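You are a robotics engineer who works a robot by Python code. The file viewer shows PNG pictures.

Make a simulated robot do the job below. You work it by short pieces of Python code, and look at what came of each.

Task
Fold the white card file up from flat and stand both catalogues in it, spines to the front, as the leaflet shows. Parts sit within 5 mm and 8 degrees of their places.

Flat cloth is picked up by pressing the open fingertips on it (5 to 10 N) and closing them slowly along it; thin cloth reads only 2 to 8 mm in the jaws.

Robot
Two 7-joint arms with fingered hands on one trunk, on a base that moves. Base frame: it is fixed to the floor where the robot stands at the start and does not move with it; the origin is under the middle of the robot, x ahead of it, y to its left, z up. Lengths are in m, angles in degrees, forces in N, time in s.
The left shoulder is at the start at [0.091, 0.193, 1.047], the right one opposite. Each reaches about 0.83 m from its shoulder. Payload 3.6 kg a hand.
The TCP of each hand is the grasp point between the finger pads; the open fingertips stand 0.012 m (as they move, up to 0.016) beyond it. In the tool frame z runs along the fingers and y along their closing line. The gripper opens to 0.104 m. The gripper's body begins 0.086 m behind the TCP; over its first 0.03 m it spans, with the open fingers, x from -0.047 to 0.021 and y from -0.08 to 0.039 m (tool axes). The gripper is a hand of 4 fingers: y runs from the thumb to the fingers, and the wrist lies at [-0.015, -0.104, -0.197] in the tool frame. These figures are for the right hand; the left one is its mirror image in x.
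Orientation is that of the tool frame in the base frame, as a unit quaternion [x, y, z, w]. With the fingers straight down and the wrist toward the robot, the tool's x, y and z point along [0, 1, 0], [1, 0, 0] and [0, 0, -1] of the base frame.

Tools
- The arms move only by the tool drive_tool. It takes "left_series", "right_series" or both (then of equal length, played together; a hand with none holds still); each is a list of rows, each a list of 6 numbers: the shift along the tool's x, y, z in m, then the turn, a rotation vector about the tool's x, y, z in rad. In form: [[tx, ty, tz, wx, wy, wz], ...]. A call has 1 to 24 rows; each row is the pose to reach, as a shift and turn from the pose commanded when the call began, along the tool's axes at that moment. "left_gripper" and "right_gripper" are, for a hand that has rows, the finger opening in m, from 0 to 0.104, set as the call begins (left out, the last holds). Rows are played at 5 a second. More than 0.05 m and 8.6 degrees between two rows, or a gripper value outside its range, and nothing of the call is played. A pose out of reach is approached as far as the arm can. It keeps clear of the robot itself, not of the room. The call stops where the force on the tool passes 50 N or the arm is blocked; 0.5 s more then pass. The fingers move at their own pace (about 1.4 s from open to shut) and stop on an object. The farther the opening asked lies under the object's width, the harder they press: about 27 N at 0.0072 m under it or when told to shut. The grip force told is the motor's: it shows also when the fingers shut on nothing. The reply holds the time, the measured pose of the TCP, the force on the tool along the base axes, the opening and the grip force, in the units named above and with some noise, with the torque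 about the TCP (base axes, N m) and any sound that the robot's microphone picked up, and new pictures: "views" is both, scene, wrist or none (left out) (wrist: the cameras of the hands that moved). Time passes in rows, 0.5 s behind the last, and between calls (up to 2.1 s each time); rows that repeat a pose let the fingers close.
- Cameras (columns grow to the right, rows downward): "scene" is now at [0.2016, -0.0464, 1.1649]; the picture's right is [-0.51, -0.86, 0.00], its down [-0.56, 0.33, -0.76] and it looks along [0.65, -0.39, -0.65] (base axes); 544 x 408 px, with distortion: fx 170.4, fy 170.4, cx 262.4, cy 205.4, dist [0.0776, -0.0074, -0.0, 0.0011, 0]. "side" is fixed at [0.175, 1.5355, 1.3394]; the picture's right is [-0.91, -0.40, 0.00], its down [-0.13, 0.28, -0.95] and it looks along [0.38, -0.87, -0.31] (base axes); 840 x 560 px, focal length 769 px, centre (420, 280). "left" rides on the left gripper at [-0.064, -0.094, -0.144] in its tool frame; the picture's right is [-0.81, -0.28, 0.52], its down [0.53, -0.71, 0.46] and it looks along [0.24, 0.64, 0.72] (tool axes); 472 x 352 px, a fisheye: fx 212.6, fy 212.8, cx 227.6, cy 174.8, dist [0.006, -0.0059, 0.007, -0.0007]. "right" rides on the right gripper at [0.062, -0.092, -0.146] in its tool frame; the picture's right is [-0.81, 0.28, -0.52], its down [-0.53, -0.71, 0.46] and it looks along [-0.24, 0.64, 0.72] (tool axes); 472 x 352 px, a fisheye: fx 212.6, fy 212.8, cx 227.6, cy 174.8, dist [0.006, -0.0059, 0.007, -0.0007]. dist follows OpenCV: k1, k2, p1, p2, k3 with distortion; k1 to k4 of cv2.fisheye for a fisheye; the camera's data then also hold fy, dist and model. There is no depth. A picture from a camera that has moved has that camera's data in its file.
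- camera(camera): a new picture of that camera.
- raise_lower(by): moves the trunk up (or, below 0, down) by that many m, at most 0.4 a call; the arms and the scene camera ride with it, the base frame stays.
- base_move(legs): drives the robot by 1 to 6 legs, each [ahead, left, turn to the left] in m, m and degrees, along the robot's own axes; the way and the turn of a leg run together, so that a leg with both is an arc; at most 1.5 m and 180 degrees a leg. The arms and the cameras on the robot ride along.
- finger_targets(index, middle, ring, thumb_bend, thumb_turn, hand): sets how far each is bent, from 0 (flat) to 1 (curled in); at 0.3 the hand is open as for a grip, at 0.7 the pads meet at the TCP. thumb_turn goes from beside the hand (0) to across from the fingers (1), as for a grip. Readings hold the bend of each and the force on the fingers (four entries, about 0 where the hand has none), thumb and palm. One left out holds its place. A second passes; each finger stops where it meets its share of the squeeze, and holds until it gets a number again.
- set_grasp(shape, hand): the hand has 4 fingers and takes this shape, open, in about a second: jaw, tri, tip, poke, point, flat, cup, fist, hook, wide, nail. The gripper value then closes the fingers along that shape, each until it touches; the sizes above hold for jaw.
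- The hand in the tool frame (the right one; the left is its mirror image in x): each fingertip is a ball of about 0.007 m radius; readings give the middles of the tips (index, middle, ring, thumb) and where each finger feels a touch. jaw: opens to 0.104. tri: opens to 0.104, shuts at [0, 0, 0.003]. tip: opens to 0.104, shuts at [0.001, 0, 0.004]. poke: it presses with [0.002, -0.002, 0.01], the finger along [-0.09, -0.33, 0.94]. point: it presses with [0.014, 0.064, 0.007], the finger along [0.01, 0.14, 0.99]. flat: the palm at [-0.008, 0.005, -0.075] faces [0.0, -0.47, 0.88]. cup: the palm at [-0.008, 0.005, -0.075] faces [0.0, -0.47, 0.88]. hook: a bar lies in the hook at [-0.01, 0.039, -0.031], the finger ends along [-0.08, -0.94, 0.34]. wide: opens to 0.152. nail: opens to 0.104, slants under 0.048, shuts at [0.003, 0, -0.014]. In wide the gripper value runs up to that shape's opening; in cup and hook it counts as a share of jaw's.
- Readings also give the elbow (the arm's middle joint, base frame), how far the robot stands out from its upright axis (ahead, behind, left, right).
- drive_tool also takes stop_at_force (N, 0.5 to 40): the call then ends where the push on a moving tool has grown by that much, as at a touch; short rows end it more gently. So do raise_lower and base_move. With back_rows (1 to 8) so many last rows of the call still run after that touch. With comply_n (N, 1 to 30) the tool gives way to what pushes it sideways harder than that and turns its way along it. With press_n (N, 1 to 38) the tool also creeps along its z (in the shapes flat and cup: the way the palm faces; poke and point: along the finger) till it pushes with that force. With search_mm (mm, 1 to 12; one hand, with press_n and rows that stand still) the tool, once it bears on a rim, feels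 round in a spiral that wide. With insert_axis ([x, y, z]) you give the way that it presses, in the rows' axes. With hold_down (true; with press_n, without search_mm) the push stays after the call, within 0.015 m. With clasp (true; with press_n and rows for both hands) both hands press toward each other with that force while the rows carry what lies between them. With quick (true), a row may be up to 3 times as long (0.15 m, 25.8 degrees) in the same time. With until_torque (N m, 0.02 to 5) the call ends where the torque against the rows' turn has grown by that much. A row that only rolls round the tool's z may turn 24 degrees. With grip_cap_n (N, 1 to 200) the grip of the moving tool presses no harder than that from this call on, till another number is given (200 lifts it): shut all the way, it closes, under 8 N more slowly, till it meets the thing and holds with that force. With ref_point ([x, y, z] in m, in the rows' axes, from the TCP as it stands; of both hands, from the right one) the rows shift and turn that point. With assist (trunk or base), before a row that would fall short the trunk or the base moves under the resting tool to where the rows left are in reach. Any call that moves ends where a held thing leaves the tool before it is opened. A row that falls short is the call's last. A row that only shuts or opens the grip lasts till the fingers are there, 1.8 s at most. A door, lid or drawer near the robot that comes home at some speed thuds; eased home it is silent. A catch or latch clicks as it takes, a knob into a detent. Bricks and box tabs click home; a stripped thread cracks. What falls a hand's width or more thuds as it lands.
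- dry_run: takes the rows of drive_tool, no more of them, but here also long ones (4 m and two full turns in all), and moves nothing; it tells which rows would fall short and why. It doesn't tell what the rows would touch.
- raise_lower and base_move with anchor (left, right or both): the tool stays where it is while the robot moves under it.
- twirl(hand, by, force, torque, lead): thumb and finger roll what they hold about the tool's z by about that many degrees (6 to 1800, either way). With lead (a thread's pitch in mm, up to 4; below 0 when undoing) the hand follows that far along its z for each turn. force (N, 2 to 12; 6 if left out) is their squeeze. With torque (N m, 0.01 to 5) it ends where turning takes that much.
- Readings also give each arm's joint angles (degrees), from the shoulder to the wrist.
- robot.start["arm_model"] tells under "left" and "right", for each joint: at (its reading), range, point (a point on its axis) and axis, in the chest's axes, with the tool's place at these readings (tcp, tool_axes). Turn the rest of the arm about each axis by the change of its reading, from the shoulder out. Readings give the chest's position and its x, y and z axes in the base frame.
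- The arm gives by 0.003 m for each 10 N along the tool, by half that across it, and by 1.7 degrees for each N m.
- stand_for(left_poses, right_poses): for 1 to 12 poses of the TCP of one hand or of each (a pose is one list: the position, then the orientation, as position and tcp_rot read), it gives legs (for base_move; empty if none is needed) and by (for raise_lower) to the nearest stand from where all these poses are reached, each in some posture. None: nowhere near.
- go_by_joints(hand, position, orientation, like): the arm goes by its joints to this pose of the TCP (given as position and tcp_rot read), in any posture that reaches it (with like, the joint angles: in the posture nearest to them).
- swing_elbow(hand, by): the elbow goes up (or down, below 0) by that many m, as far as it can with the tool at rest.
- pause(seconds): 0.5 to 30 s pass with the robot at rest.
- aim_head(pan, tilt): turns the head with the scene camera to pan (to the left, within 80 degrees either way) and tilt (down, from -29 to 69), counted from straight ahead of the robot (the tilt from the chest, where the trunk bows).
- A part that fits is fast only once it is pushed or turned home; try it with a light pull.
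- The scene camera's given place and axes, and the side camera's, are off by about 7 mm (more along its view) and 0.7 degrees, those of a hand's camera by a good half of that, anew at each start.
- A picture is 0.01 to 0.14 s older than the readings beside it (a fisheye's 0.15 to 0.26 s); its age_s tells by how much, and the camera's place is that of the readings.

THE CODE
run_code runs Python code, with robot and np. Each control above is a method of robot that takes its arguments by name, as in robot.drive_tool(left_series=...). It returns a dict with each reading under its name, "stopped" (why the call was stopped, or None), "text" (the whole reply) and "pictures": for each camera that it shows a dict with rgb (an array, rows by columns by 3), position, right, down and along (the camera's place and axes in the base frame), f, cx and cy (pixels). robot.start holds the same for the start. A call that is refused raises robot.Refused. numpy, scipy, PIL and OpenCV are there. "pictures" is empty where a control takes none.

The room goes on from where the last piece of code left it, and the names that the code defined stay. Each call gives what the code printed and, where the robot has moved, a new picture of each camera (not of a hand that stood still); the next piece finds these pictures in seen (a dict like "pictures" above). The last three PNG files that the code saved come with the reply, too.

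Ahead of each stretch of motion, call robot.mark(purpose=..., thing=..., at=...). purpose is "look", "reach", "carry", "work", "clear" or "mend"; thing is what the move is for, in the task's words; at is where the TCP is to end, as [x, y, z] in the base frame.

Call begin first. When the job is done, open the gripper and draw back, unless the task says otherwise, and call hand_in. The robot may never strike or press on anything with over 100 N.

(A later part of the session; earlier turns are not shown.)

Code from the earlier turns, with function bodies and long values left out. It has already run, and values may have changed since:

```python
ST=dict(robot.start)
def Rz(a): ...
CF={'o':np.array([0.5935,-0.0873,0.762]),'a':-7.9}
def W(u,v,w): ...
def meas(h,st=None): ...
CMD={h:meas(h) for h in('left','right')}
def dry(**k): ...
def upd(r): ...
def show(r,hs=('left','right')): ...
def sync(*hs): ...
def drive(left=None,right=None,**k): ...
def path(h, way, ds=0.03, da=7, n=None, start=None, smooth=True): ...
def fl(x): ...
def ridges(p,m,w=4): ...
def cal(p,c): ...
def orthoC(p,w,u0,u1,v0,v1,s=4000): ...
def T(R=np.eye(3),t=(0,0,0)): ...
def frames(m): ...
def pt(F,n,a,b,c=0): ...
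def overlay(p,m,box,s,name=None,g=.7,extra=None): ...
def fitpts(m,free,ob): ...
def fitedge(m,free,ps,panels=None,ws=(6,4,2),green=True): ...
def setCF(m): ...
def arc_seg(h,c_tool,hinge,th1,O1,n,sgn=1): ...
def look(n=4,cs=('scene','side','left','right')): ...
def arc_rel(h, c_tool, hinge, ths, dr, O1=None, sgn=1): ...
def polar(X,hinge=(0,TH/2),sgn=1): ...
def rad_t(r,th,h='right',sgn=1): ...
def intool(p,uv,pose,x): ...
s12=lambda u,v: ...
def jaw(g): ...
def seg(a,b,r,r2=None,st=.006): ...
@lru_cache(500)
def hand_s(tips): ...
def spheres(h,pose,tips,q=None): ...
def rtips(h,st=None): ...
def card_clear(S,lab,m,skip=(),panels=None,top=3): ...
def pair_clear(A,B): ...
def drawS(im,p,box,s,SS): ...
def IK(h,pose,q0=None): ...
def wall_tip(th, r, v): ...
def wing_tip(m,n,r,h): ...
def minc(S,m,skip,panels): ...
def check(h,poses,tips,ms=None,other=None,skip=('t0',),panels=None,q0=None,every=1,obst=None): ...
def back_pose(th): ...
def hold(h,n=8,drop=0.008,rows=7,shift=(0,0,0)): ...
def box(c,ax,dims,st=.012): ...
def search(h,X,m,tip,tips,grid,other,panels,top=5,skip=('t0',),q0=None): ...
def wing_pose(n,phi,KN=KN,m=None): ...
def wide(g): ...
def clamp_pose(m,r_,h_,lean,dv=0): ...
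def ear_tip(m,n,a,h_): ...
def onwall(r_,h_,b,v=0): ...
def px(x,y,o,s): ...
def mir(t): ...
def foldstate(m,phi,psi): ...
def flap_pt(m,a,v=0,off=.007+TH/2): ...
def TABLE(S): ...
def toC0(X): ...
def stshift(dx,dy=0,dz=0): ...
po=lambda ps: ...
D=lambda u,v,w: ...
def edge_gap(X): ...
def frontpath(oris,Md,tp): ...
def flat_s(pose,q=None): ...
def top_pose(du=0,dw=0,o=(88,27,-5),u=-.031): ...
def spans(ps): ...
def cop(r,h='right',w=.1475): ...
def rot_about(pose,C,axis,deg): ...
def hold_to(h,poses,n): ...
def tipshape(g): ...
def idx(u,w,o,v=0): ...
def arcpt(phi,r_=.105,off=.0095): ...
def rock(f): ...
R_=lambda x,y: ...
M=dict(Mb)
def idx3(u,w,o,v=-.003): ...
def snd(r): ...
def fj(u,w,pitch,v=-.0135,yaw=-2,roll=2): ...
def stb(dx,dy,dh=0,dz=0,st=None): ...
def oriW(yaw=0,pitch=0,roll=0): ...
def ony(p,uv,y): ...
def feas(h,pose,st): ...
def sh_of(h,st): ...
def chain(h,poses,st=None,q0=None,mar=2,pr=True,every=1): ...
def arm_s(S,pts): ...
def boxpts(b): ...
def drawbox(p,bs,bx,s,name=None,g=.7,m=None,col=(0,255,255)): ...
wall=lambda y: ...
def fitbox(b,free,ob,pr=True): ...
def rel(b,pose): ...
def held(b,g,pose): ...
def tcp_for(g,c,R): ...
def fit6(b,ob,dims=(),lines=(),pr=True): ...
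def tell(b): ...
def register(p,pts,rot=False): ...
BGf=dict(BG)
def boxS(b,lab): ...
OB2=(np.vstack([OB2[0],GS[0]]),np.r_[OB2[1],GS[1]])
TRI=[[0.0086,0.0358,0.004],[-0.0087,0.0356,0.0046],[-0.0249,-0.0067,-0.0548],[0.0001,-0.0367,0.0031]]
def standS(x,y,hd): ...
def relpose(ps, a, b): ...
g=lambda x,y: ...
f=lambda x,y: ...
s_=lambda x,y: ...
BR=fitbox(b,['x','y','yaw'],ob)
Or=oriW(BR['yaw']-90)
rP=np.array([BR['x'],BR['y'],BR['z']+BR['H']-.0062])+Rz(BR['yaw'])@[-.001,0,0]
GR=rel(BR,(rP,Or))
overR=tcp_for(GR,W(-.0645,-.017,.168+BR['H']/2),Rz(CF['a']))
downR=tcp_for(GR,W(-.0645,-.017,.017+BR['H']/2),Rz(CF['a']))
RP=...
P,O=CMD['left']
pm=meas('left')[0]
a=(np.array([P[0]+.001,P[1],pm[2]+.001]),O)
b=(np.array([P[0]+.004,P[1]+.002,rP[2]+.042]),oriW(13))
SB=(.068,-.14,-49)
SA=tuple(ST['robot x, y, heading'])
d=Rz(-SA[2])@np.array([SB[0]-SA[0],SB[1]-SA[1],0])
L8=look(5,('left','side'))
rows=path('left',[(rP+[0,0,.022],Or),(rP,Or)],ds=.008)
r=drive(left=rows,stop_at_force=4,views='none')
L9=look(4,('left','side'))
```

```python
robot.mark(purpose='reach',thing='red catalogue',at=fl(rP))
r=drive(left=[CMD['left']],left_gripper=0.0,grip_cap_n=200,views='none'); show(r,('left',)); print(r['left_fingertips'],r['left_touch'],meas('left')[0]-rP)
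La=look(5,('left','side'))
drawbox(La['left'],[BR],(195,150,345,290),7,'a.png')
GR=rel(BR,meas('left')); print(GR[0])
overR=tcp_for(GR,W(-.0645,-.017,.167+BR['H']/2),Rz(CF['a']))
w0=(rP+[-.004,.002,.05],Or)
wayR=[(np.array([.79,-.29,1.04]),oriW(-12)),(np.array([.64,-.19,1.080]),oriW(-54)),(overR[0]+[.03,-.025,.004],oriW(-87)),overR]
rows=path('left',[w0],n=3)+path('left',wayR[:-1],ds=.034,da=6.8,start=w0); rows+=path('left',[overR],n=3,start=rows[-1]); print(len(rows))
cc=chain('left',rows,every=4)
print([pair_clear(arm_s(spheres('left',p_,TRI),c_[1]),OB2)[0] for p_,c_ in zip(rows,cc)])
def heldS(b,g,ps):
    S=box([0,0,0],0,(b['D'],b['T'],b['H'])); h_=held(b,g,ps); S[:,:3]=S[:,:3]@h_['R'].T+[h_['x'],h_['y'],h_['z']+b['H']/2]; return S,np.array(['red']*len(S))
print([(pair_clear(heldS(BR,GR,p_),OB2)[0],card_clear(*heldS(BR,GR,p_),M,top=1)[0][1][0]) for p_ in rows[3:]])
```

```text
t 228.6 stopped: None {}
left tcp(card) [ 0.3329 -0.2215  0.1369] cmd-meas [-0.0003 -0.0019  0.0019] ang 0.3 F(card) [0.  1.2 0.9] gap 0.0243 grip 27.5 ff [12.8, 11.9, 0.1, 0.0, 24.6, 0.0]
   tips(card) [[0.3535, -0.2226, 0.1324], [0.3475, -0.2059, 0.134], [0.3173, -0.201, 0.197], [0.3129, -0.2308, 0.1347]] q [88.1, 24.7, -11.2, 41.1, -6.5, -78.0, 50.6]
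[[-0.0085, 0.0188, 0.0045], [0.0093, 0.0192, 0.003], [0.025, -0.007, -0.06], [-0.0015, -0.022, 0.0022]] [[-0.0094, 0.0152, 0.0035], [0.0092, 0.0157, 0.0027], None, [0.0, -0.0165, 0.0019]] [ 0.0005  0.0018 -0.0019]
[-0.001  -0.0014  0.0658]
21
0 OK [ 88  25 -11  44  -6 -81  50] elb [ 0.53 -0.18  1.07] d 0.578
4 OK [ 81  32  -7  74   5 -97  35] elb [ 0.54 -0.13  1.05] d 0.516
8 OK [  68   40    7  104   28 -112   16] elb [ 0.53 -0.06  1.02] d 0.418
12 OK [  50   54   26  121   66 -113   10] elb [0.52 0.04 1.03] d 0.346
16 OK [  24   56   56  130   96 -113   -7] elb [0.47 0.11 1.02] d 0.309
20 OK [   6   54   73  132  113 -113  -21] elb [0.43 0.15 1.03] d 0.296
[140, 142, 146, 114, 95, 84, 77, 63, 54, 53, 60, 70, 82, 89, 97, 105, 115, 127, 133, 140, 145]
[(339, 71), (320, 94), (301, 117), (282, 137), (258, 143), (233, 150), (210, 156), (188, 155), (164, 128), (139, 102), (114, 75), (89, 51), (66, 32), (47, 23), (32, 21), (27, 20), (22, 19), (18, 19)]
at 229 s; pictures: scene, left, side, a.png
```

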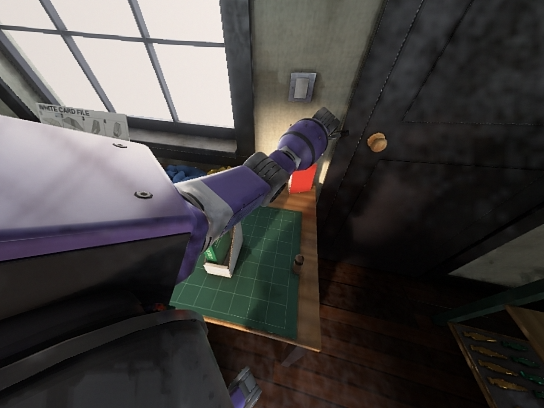

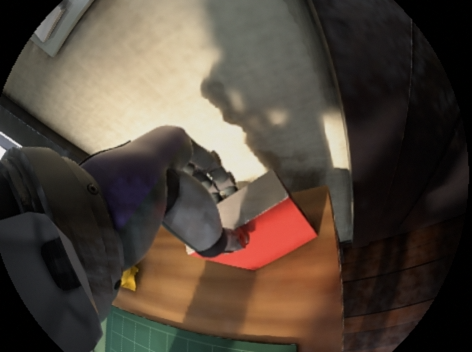

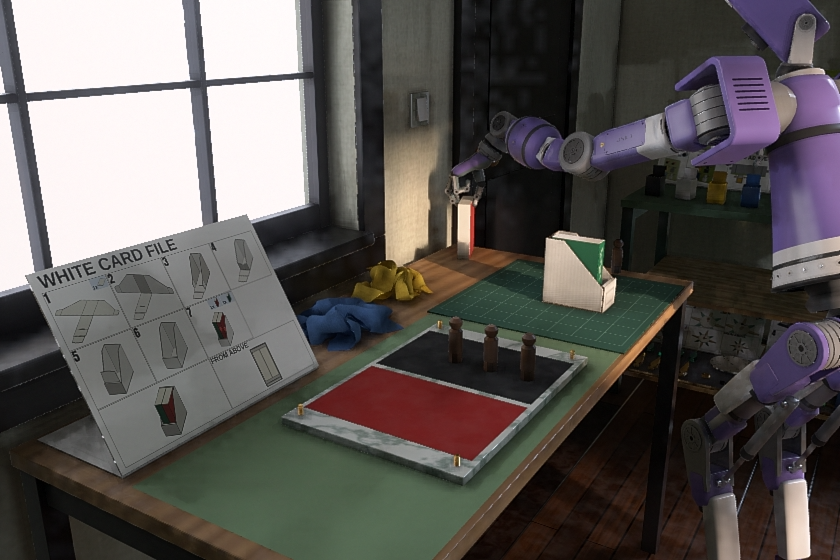

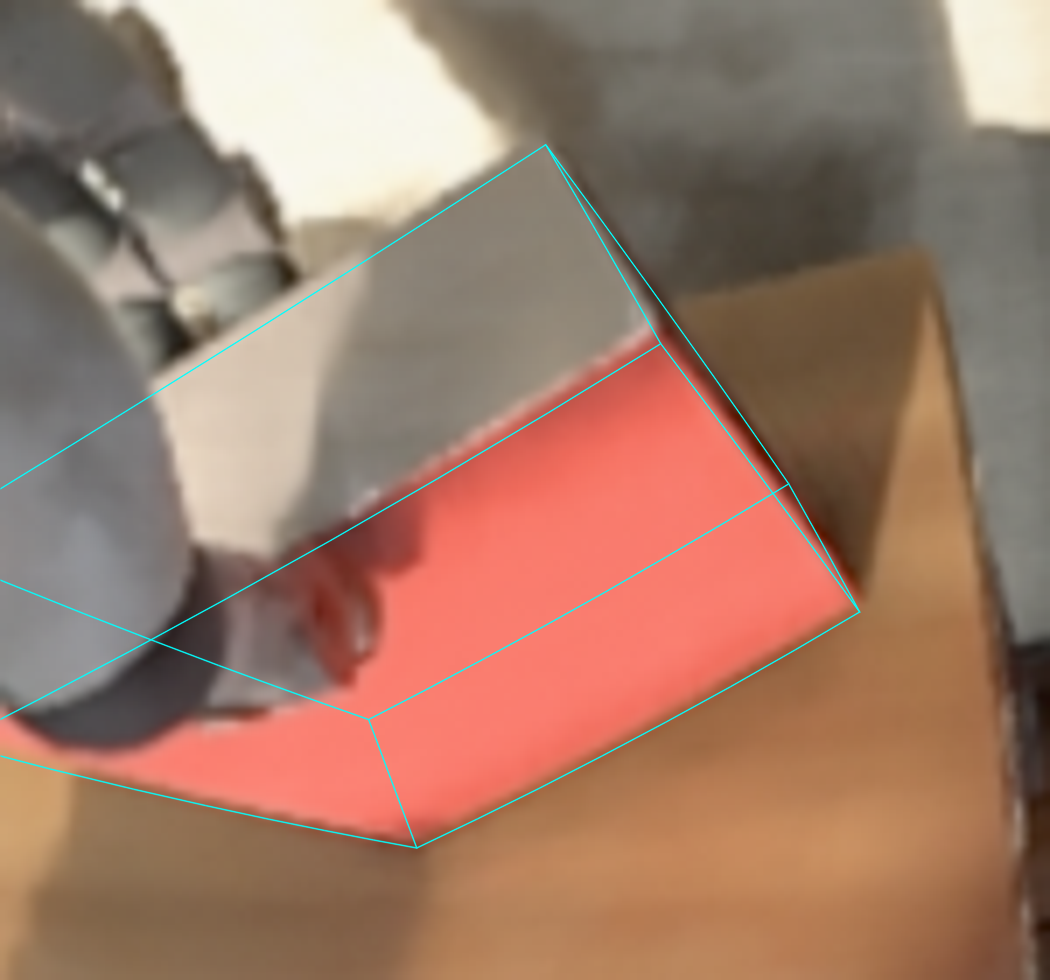

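```python
rows2=rows[:-1]+path('left',[overR],n=2,start=rows[-2])
t=dry(left=rows2)['text']
if t.startswith('every'):
    robot.mark(purpose='carry',thing='red catalogue',at=fl(overR[0]))
    r=drive(left=rows2,views='none'); show(r,('left',)); print(r['left_fingertips'],r['left_touch'],r['left_ft_torque'],r['left_elbow'],snd(r))
    Lb=look(6,('left','side','scene'))
    bh=held(BR,GR,meas('left')); tell(bh)
    drawbox(Lb['left'],[bh,BGf],(170,140,390,350),4.9,'a.png',m=M)
    drawbox(Lb['scene'],[bh,BGf],(170,150,290,300),7,'b.png',m=M)
    drawbox(Lb['side'],[bh,BGf],(510,130,650,320),5.5,'c.png',m=M)
```

```text
every row is in reach
left fingertips at the last pose, as now bent (base frame): [[0.493, -0.097, 1.066], [0.51, -0.099, 1.067], [0.529, -0.075, 1.13], [0.506, -0.057, 1.068]]
t 233.4 stopped: None {}
left tcp(card) [-0.0626 -0.0179  0.3055] cmd-meas [-0.0012 -0.0003  0.0006] ang 0.2 F(card) [ 0.1 -0.2 -3.3] gap 0.0231 grip 27.3 ff [12.2, 11.8, 0.0, 0.0, 24.0, 0.0]
   tips(card) [[-0.0705, -0.0375, 0.3018], [-0.0547, -0.0373, 0.3029], [-0.0377, -0.0136, 0.3702], [-0.0641, 0.0043, 0.3026]] q [-4.6, 55.4, 78.8, 132.0, 114.6, -106.6, -24.1]
[[-0.008, 0.0195, 0.0037], [0.0078, 0.0194, 0.0027], [0.0253, -0.004, -0.0646], [-0.0015, -0.0223, 0.0028]] [[-0.0085, 0.0145, 0.0034], [0.0078, 0.0141, 0.0023], None, [-0.001, -0.0165, 0.0037]] [0.01, 0.01, -0.02] [0.4149, 0.1707, 1.0491] []
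centre(card) [-0.0632 -0.0168  0.2397] rot about u,v,w [-0.1 -0.1  0.2] dims [0.1038, 0.0315, 0.1465]
  bottom [[-0.1149, -0.0328, 0.1664], [-0.115, -0.0013, 0.1663], [-0.0111, -0.0325, 0.1666], [-0.0112, -0.001, 0.1665]]
  top [[-0.1152, -0.0325, 0.3129], [-0.1153, -0.001, 0.3128], [-0.0114, -0.0323, 0.3131], [-0.0115, -0.0008, 0.313]]
at 233 s; pictures: scene, left, side, a.png, b.png, c.png
```

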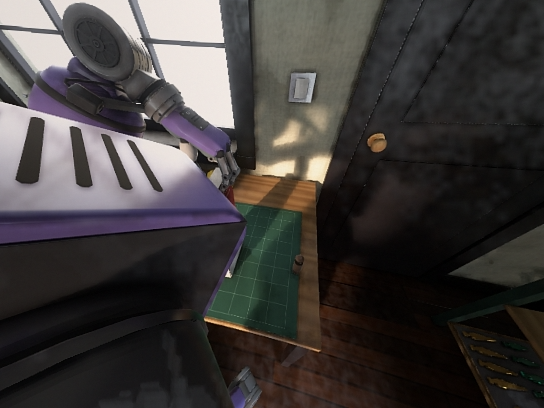

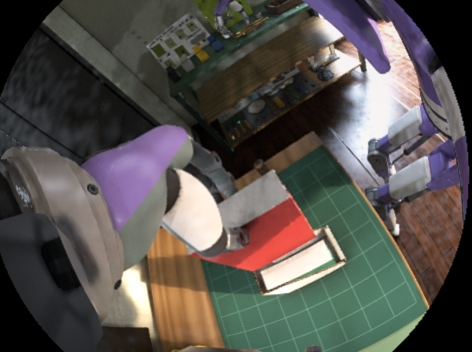

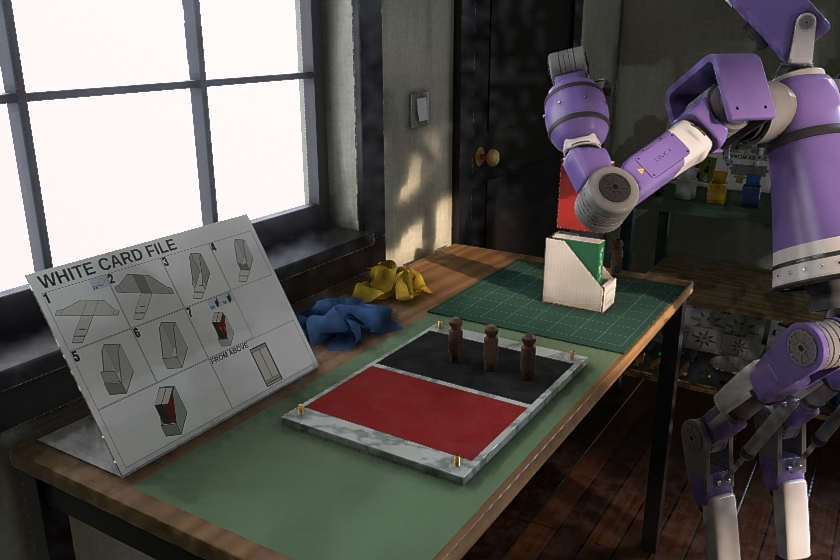

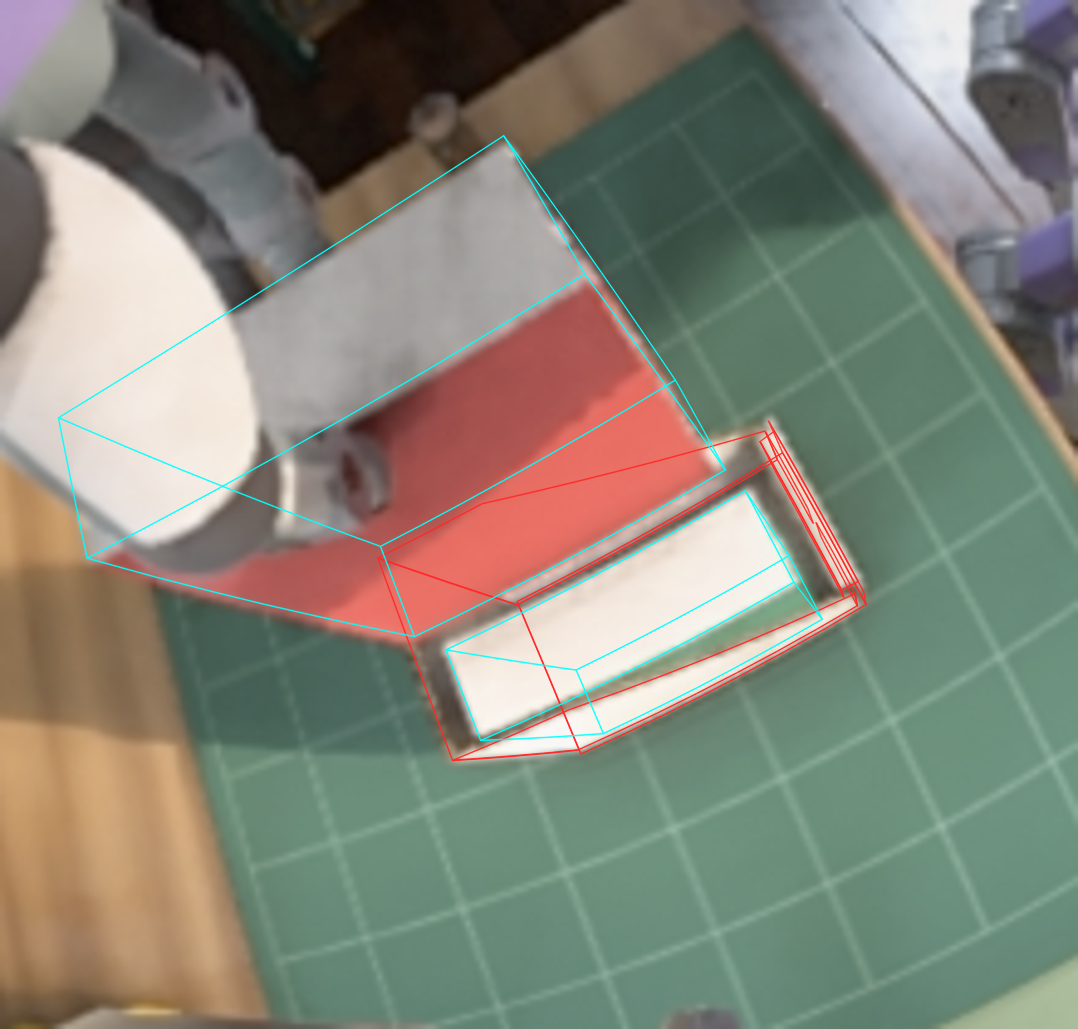

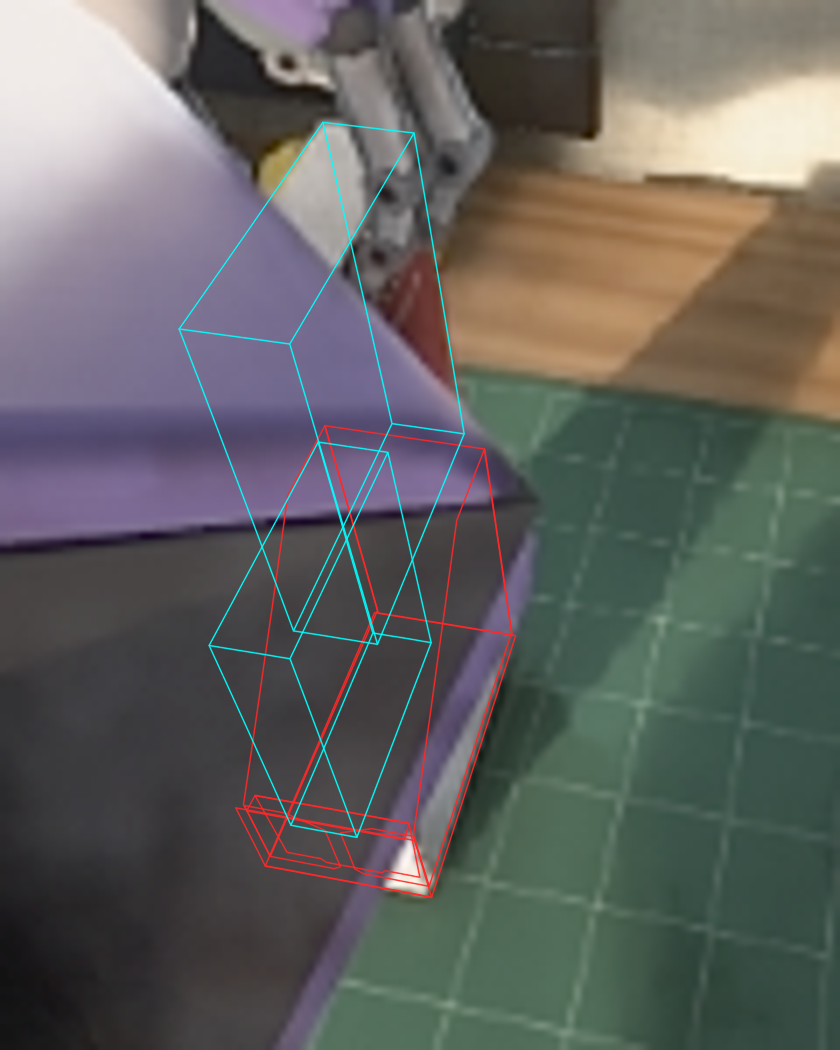

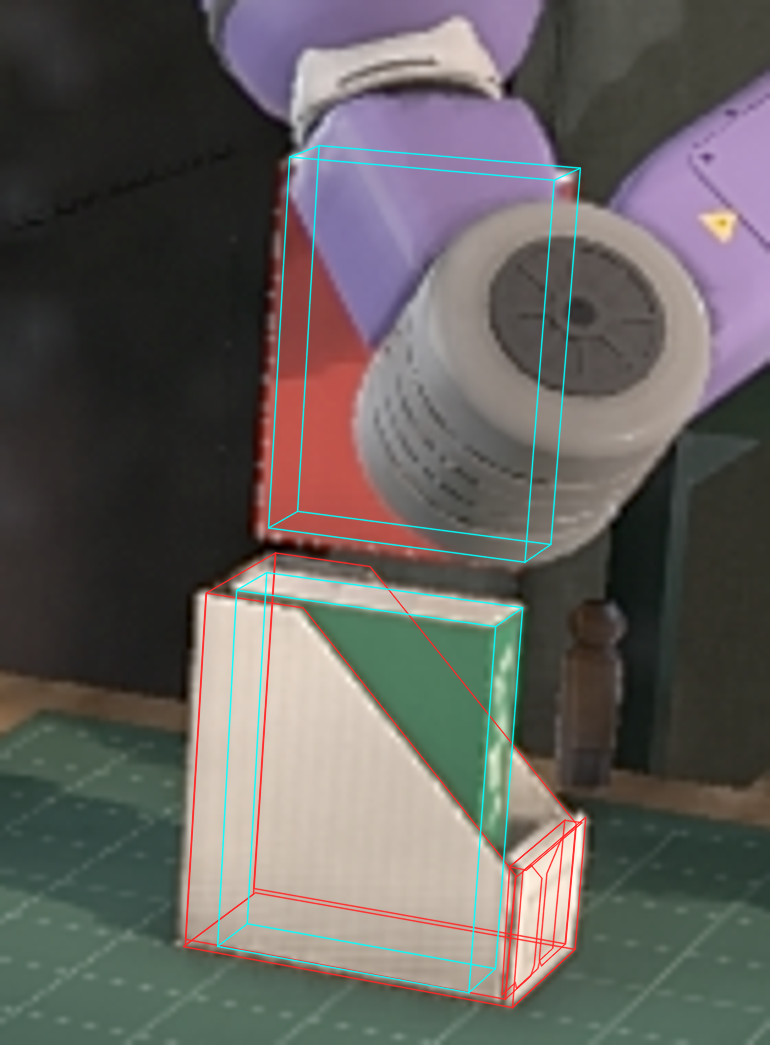

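```python
drawbox(Lb['left'],[],(240,210,355,302),9.3,'a.png',g=.75)
drawbox(Lb['left'],[],(180,160,325,280),7.4,'b.png',g=.65)
drawbox(Lb['side'],[],(538,150,628,255),10,'c.png',g=.6)
```

```text
at 233 s; pictures: a.png, b.png, c.png
```

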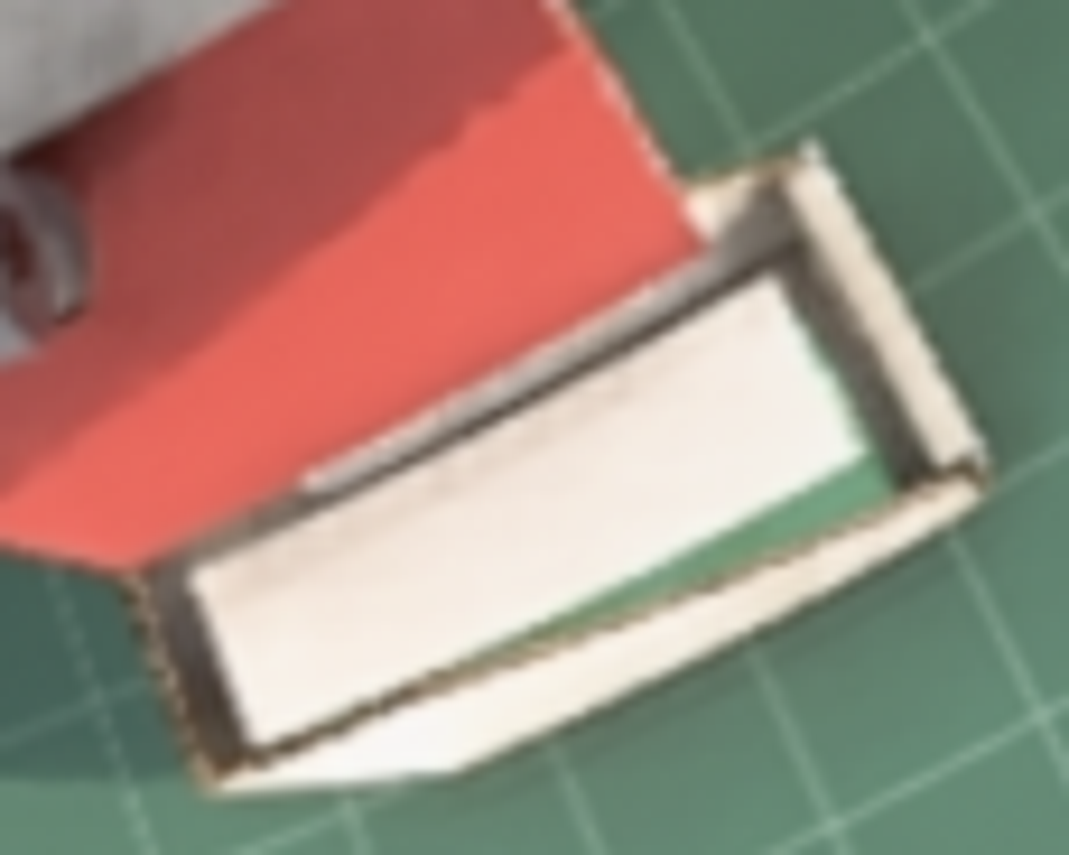

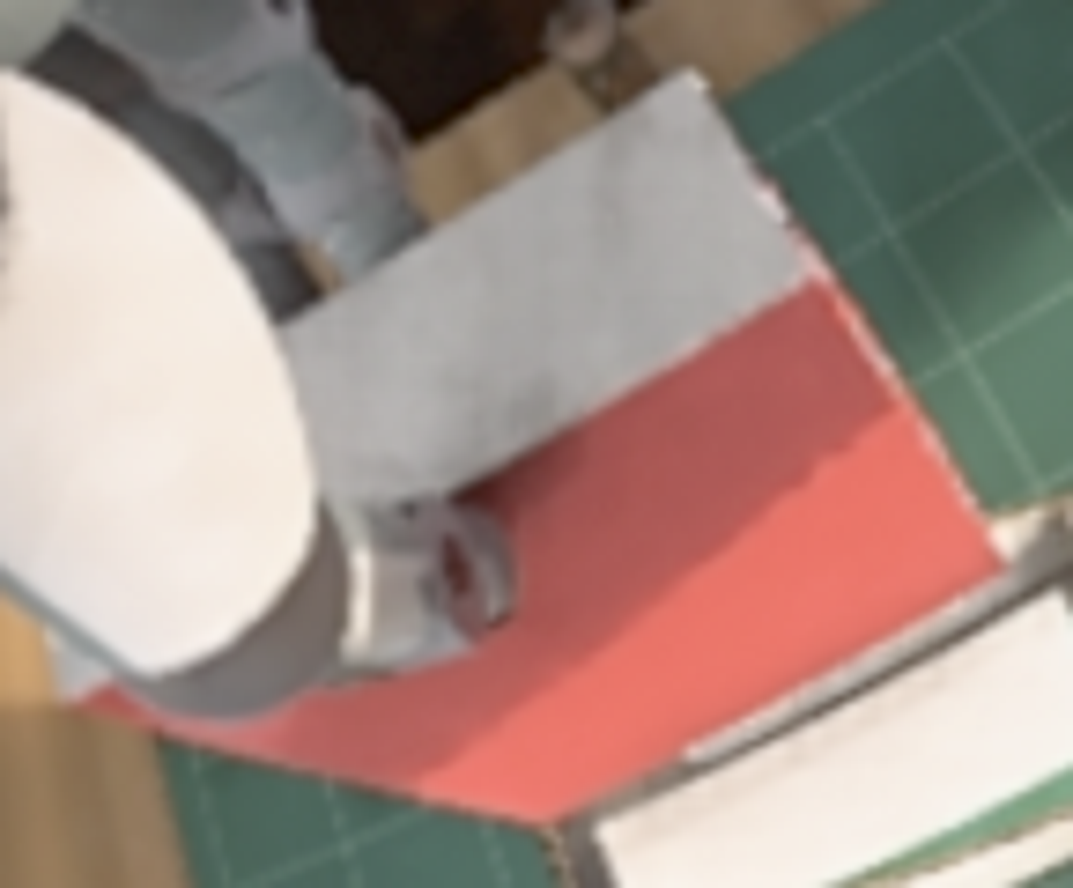

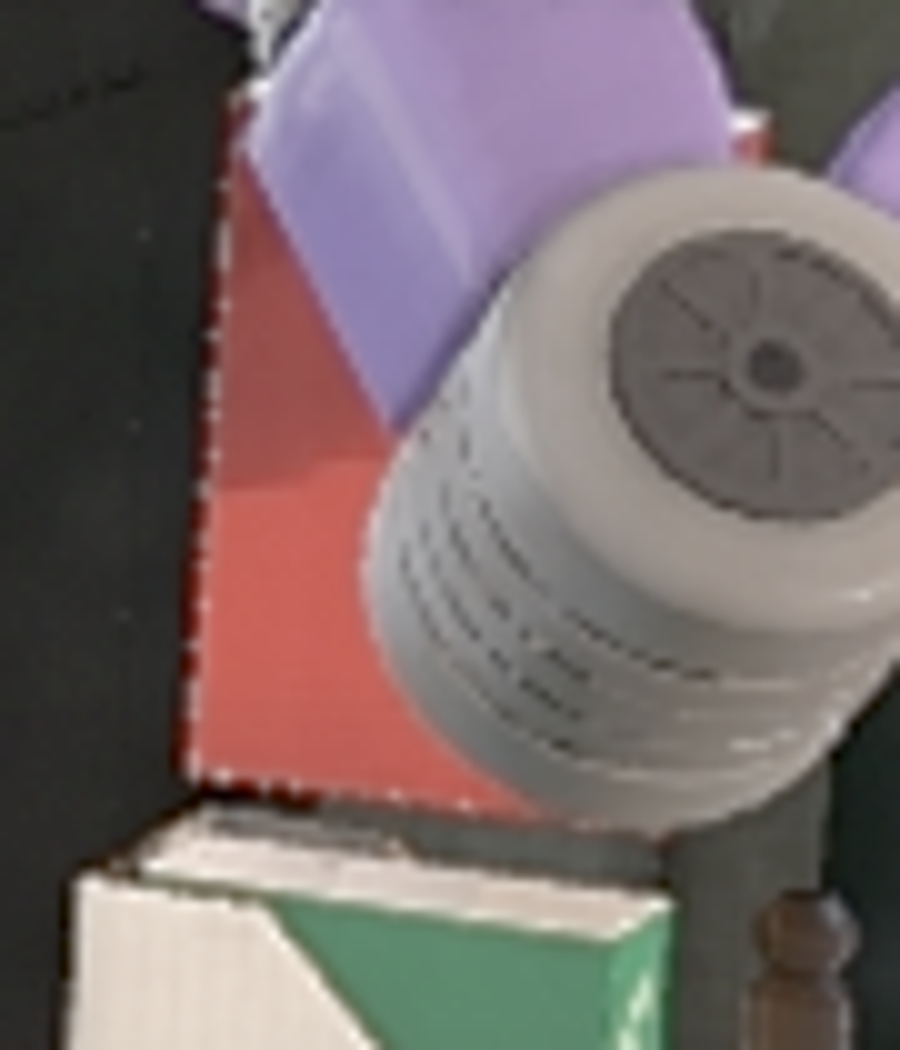

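```python
fa=lambda x,y:px(x,y,(240,210),9.3); fb=lambda x,y:px(x,y,(180,160),7.4); fs=lambda x,y:px(x,y,(538,150),10)
A=Lb['left']; S_=Lb['side']
Ar=register(A,[((-.1368,-.0385,.0558),fa(812,140)),((-.1368,.0385,.001),fa(995,480)),((.00125,.0378,0),fa(455,772)),((.001,.0378,.1473),fa(203,797))])
# index: (spine -1 / fore +1, right -1 / left +1, bottom/top)
for nm,P_ in(('raw',A),('reg',Ar)):
    print('==',nm)
    og=[(P_,(1,-1,1),fa(186,572)),(P_,(1,1,1),fa(252,748)),(P_,(-1,-1,1),fa(773,273)),(P_,(-1,1,1),fa(866,452)),(S_,(-1,-1,1),fs(671,903)),(S_,(-1,1,1),fs(610,940)),(S_,(1,1,1),fs(135,870))]
    b=dict(BGf); b['H']=.1473; g1=fitbox(b,['x','y','yaw','D','T'],og); tell(g1)
    orr=[(P_,(-1,-1,1),fb(690,68)),(P_,(-1,1,1),fb(815,274)),(P_,(1,1,1),fb(68,703)),(P_,(1,1,-1),fa(138,572)),(P_,(-1,1,-1),fa(708,247)),(S_,(1,1,-1),fs(188,779)),(S_,(1,1,1),fs(232,95)),(S_,(-1,-1,1),fs(768,111))]
    b=dict(bh); b.update(D=.1055,H=.1473)
    r1=fit6(b,orr,dims=('D','T','H'),lines=[(P_,(-1,-1,1),(1,-1,1),fb(283,322)),(S_,(1,1,-1),(-1,1,-1),fs(520,819))]); tell(r1)
drawbox(Ar,[r1,g1],(180,160,355,302),6,'a.png',m=M)
```

```text
reg [0.001  0.0013 0.0014] [] [ 0.3 -0.1  0.3  0.6 -0.6 -0.   0.  -0.3]
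== raw
res [-0.1  0.  -0.3  0.3 -0.2  0.2 -0.3  0.4  0.5  0.1  1.3 -0.1  1.  -0.1]
centre(card) [-0.0649  0.0182  0.0761] rot about u,v,w [ 0.   0.  -1.2] dims [0.1061, 0.0324, 0.1473]
  bottom [[-0.1182, 0.0031, 0.0025], [-0.1176, 0.0355, 0.0025], [-0.0122, 0.0009, 0.0025], [-0.0115, 0.0333, 0.0025]]
  top [[-0.1182, 0.0031, 0.1498], [-0.1176, 0.0355, 0.1498], [-0.0122, 0.0009, 0.1498], [-0.0115, 0.0333, 0.1498]]
res [-0.4 -0.3 -0.2 -0.1 -0.2  0.4 -0.6 -0.4  0.5  0.3  0.6 -0.3  1.1 -0.2  0.4  0.8  0.5 -0.5]
centre(card) [-0.0616 -0.017   0.2361] rot about u,v,w [-0.4 -1.1  1.1] dims [0.1038, 0.0321, 0.1489]
  bottom [[-0.1118, -0.0345, 0.1608], [-0.1124, -0.0024, 0.1606], [-0.008, -0.0324, 0.1627], [-0.0086, -0.0004, 0.1625]]
  top [[-0.1145, -0.0336, 0.3097], [-0.1152, -0.0015, 0.3095], [-0.0107, -0.0316, 0.3117], [-0.0114, 0.0005, 0.3114]]
== reg
res [ 0.  -0.  -0.2  0.2 -0.1  0.  -0.2  0.3  0.1  0.2  0.8 -0.1  0.3 -0.1]
centre(card) [-0.0639  0.0192  0.0761] rot about u,v,w [ 0.   0.  -1.2] dims [0.1066, 0.0325, 0.1473]
  bottom [[-0.1175, 0.004, 0.0025], [-0.1168, 0.0365, 0.0025], [-0.0109, 0.0018, 0.0025], [-0.0102, 0.0343, 0.0025]]
  top [[-0.1175, 0.004, 0.1498], [-0.1168, 0.0365, 0.1498], [-0.0109, 0.0018, 0.1498], [-0.0102, 0.0343, 0.1498]]
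res [-0.3 -0.3 -0.1 -0.   0.1  0.2 -0.4 -0.6  0.7  0.2  0.  -0.3  0.4 -0.4 -0.1  0.5  0.5 -0.5]
centre(card) [-0.0606 -0.0162  0.2366] rot about u,v,w [-0.3 -1.   1. ] dims [0.1042, 0.0323, 0.1492]
  bottom [[-0.1111, -0.0336, 0.1612], [-0.1117, -0.0014, 0.161], [-0.007, -0.0318, 0.1629], [-0.0076, 0.0005, 0.1628]]
  top [[-0.1136, -0.0328, 0.3104], [-0.1142, -0.0006, 0.3102], [-0.0095, -0.031, 0.3121], [-0.0101, 0.0013, 0.3119]]
at 233 s; pictures: a.png
```

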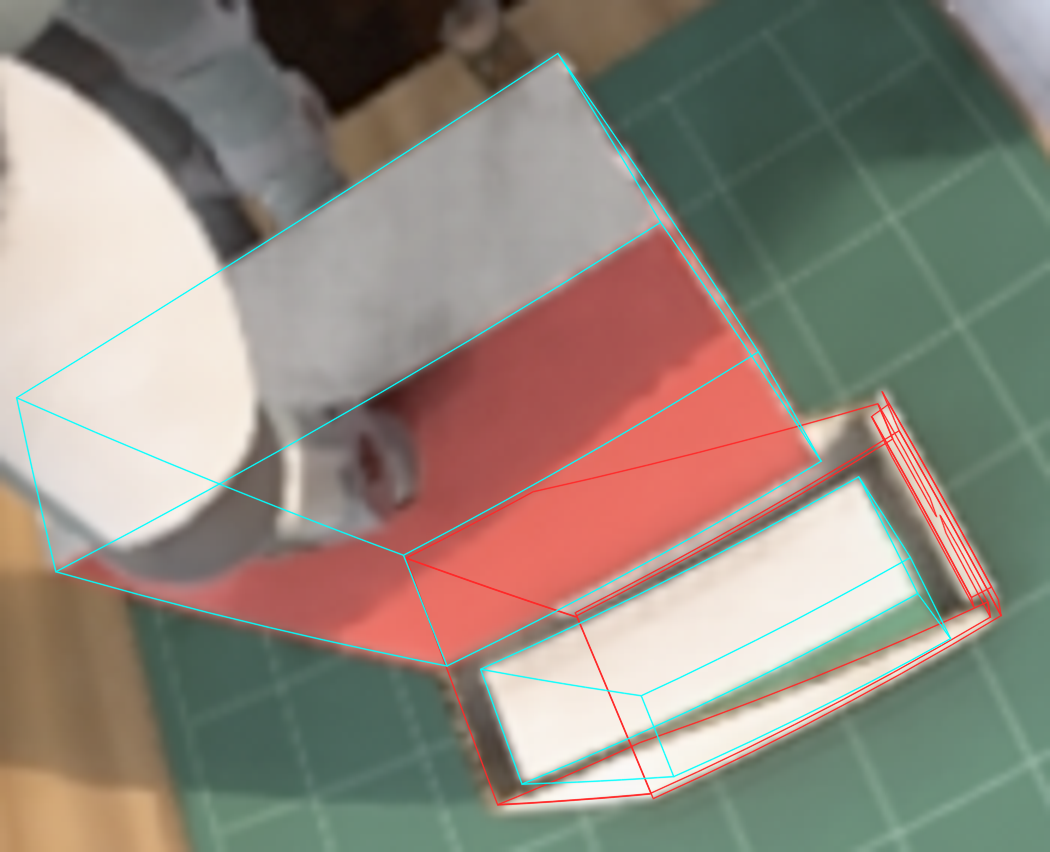

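```python
P,O=CMD['left']; O2=Rz(-1.2)@O
a=(P+D(-.003,-.0002,-.004),O2); b=(P+D(-.0035,-.0002,-.030),O2)
robot.mark(purpose='carry',thing='red catalogue',at=fl(P+D(-.0035,0,-.147)))
r=drive(left=[a]+path('left',[b],n=6,start=a),stop_at_force=2.5,views='none'); show(r,('left',)); print(r['left_ft_torque'],r['left_elbow'])
if not r['stopped']:
    c=(P+D(-.0035,-.0002,-.125),O2)
    rows=path('left',[c],n=7); rows=rows[:-1]+path('left',[c],n=2,start=rows[-2])
    r=drive(left=rows,views='none'); show(r,('left',)); print(r['left_ft_torque'],r['left_elbow'],r['left_touch'])
Lc=look(6,('left','side'))
drawbox(Lc['left'],[],(170,150,390,340),4.9,'a.png',g=.7)
drawbox(Lc['side'],[],(520,190,650,320),7.5,'c.png',g=.65)
```

```text
t 235.3 stopped: None {}
left tcp(card) [-0.0673 -0.0186  0.2753] cmd-meas [0.0001 0.0001 0.0008] ang 0.2 F(card) [ 0.6  0.2 -4.2] gap 0.0227 grip 27.3 ff [12.4, 11.7, 0.0, 0.0, 24.2, 0.0]
   tips(card) [[-0.0757, -0.0379, 0.2716], [-0.0595, -0.038, 0.2704], [-0.0428, -0.0146, 0.3417], [-0.0669, 0.0038, 0.2725]] q [-13.4, 51.6, 78.9, 133.9, 112.5, -100.6, -31.0]
[-0.03, 0.04, 0.05] [0.3841, 0.1871, 1.0467]
t 237.3 stopped: None {}
left tcp(card) [-0.0671 -0.0188  0.1808] cmd-meas [-0.0001  0.0003  0.0003] ang 0.1 F(card) [ 0.6 -0.2 -3.7] gap 0.0226 grip 27.0 ff [12.4, 11.5, 0.0, 0.0, 24.0, 0.0]
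   tips(card) [[-0.0754, -0.0382, 0.1771], [-0.0592, -0.0383, 0.1759], [-0.0424, -0.0149, 0.2472], [-0.0666, 0.0036, 0.178]] q [-16.9, 40.3, 65.0, 134.5, 98.5, -93.0, -44.4]
[-0.05, -0.02, 0.02] [0.3313, 0.1856, 1.011] [[-0.0076, 0.0141, 0.004], [0.0082, 0.0146, 0.0035], None, [-0.0001, -0.0173, 0.0033]]
at 237 s; pictures: scene, left, side, a.png, c.png
```

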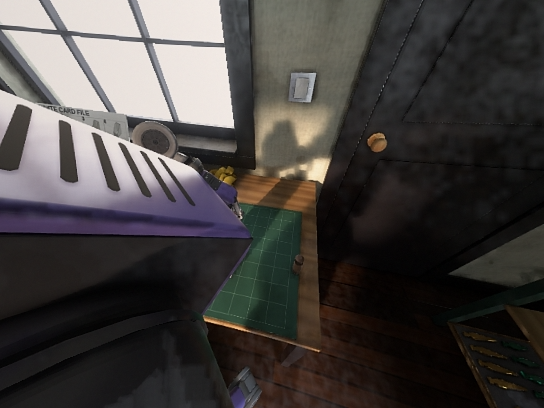

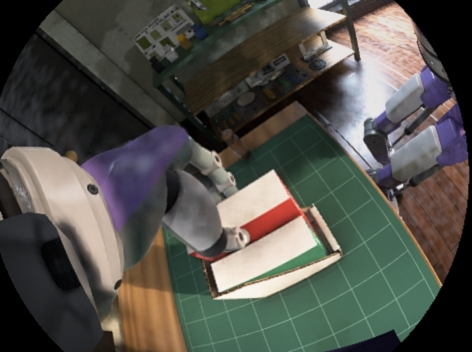

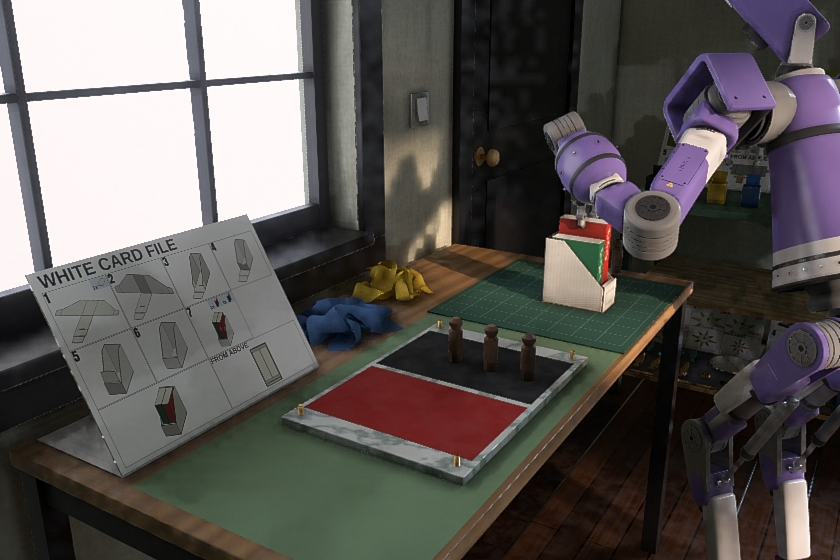

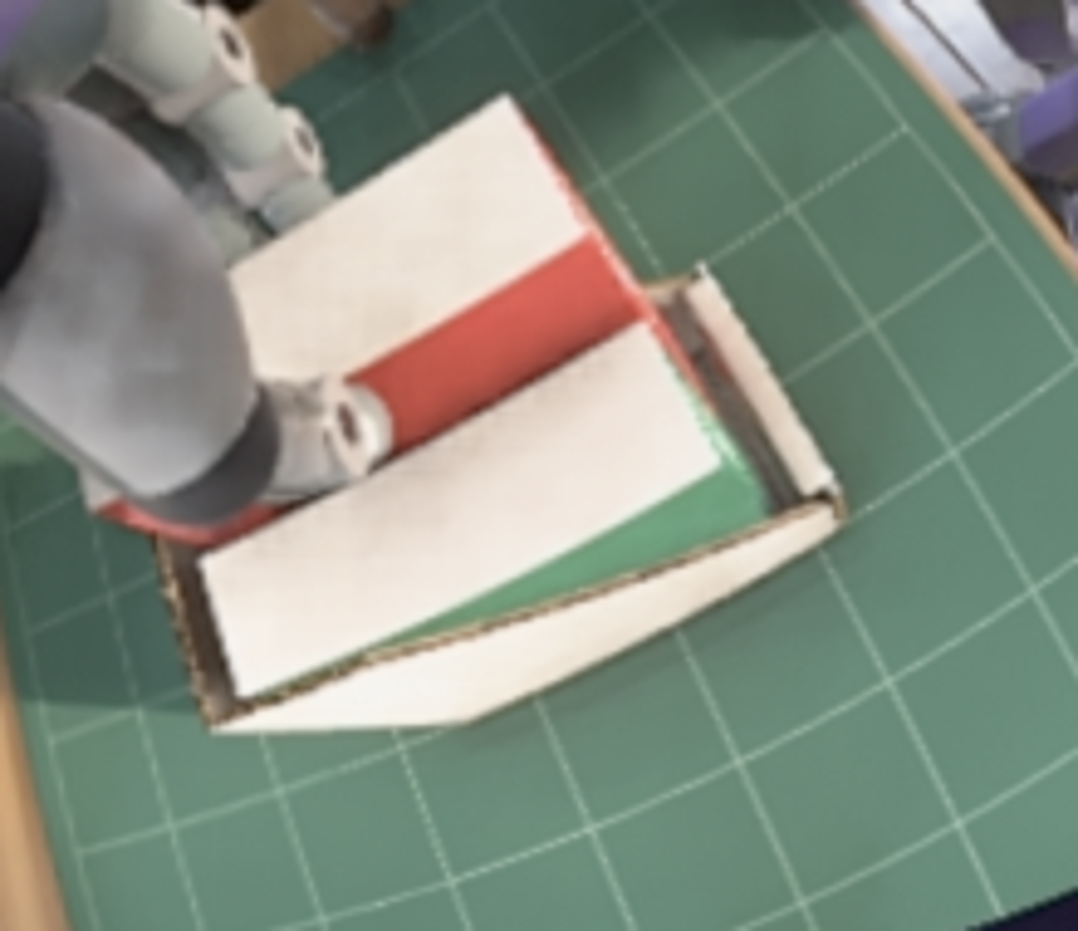

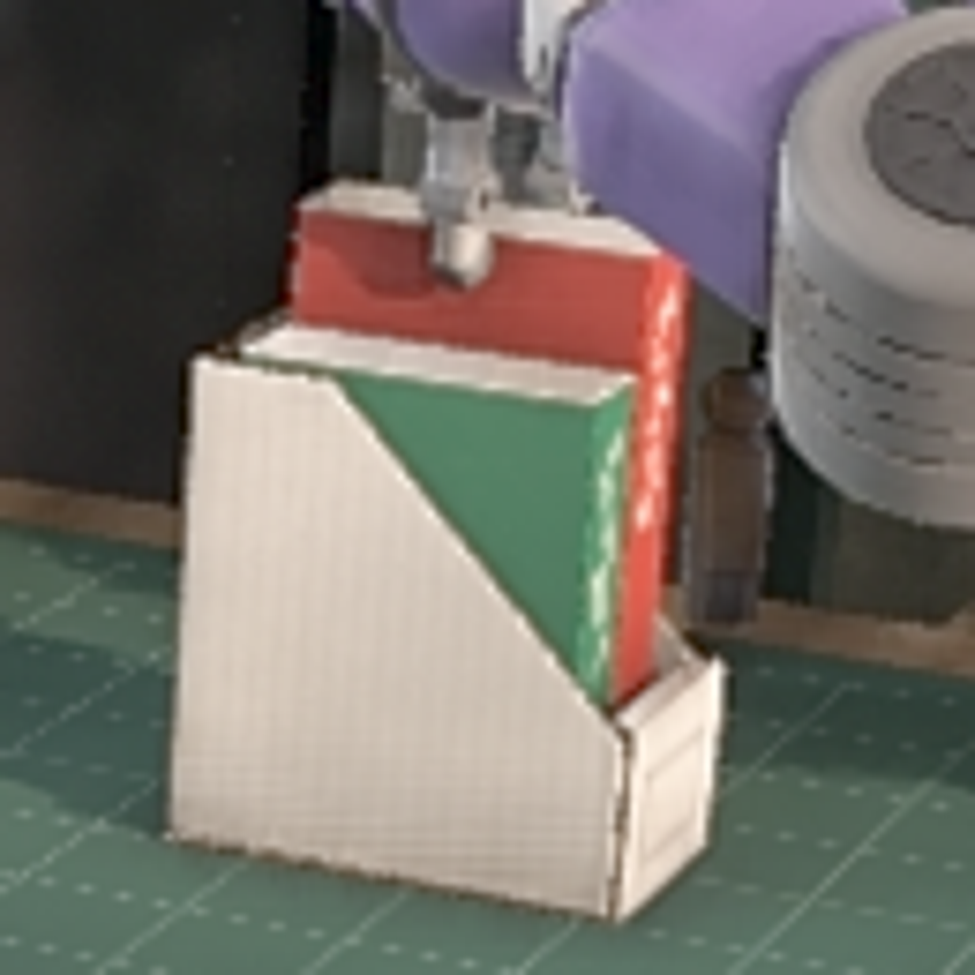

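```python
fa=lambda x,y:px(x,y,(170,150),4.9); fs=lambda x,y:px(x,y,(520,190),7.5)
A=Lc['left']; S_=Lc['side']
Ar=register(A,[((-.1368,-.0385,.0558),fa(702,262)),((-.1368,.0385,.001),fa(846,517)),((.00125,.0378,0),fa(468,722)),((.001,.0378,.1473),fa(211,733))])
og=[(Ar,(1,-1,1),fa(199,558)),(Ar,(1,1,1),fa(242,700)),(Ar,(-1,-1,1),fa(645,322)),(Ar,(-1,1,1),fa(719,463)),(S_,(-1,-1,1),fs(636,378)),(S_,(-1,1,1),fs(592,406)),(S_,(1,1,1),fs(240,352))]
b=dict(BGf); b['H']=.1473; g1=fitbox(b,['x','y','yaw','D','T','H'],og); tell(g1)
bh=held(BR,GR,meas('left')); b=dict(bh); b.update(D=.1055,H=.1475,T=.032)
orr=[(Ar,(-1,-1,1),fa(505,93)),(Ar,(-1,1,1),fa(591,232)),(Ar,(1,1,1),fa(91,514)),(S_,(1,1,1),fs(300,207)),(S_,(1,-1,1),fs(335,180)),(S_,(-1,1,1),fs(655,260))]
ln=[(Ar,(1,1,1),(1,1,-1),fa(200,546)),(Ar,(-1,-1,1),(1,-1,1),fa(232,268)),(S_,(-1,-1,1),(-1,-1,-1),fs(689,275)),(S_,(-1,-1,1),(-1,-1,-1),fs(660,620)),(S_,(1,1,1),(1,1,-1),fs(293,320))]
r1=fit6(b,orr,dims=('D',),lines=ln); tell(r1)
drawbox(Ar,[r1,g1],(170,150,390,340),4.9,'a.png',m=M)
drawbox(S_,[r1,g1],(540,205,625,315),9.5,'c.png',m=M)
```

```text
reg [-0.0006  0.0017  0.0034] [] [ 0.2  0.5  0.6 -0.  -0.1 -0.4 -0.4 -0.1]
res [ 0.4  0.4 -0.3 -0.4 -0.6 -0.1  0.2  0.5  0.3  0.1  0.8 -0.2 -0.   0.1]
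centre(card) [-0.0639  0.0188  0.0761] rot about u,v,w [ 0.   0.  -1.2] dims [0.1062, 0.0323, 0.1471]
  bottom [[-0.1174, 0.0038, 0.0025], [-0.1167, 0.0361, 0.0025], [-0.0112, 0.0016, 0.0025], [-0.0105, 0.0338, 0.0025]]
  top [[-0.1174, 0.0038, 0.1496], [-0.1167, 0.0361, 0.1496], [-0.0112, 0.0016, 0.1496], [-0.0105, 0.0338, 0.1496]]
res [ 0.2  0.4 -0.5 -0.2 -0.   0.4 -0.3 -0.3  0.6 -0.1  0.5 -0.1  0.6  0.3  0.3 -0.  -0.4]
centre(card) [-0.0638 -0.0198  0.1112] rot about u,v,w [-1.7 -1.3 -0.3] dims [0.107, 0.032, 0.1475]
  bottom [[-0.1157, -0.0377, 0.0367], [-0.1155, -0.0057, 0.0358], [-0.0087, -0.0383, 0.0392], [-0.0085, -0.0063, 0.0383]]
  top [[-0.1191, -0.0334, 0.1841], [-0.1189, -0.0014, 0.1832], [-0.0122, -0.0339, 0.1866], [-0.012, -0.002, 0.1857]]
at 237 s; pictures: a.png, c.png
```

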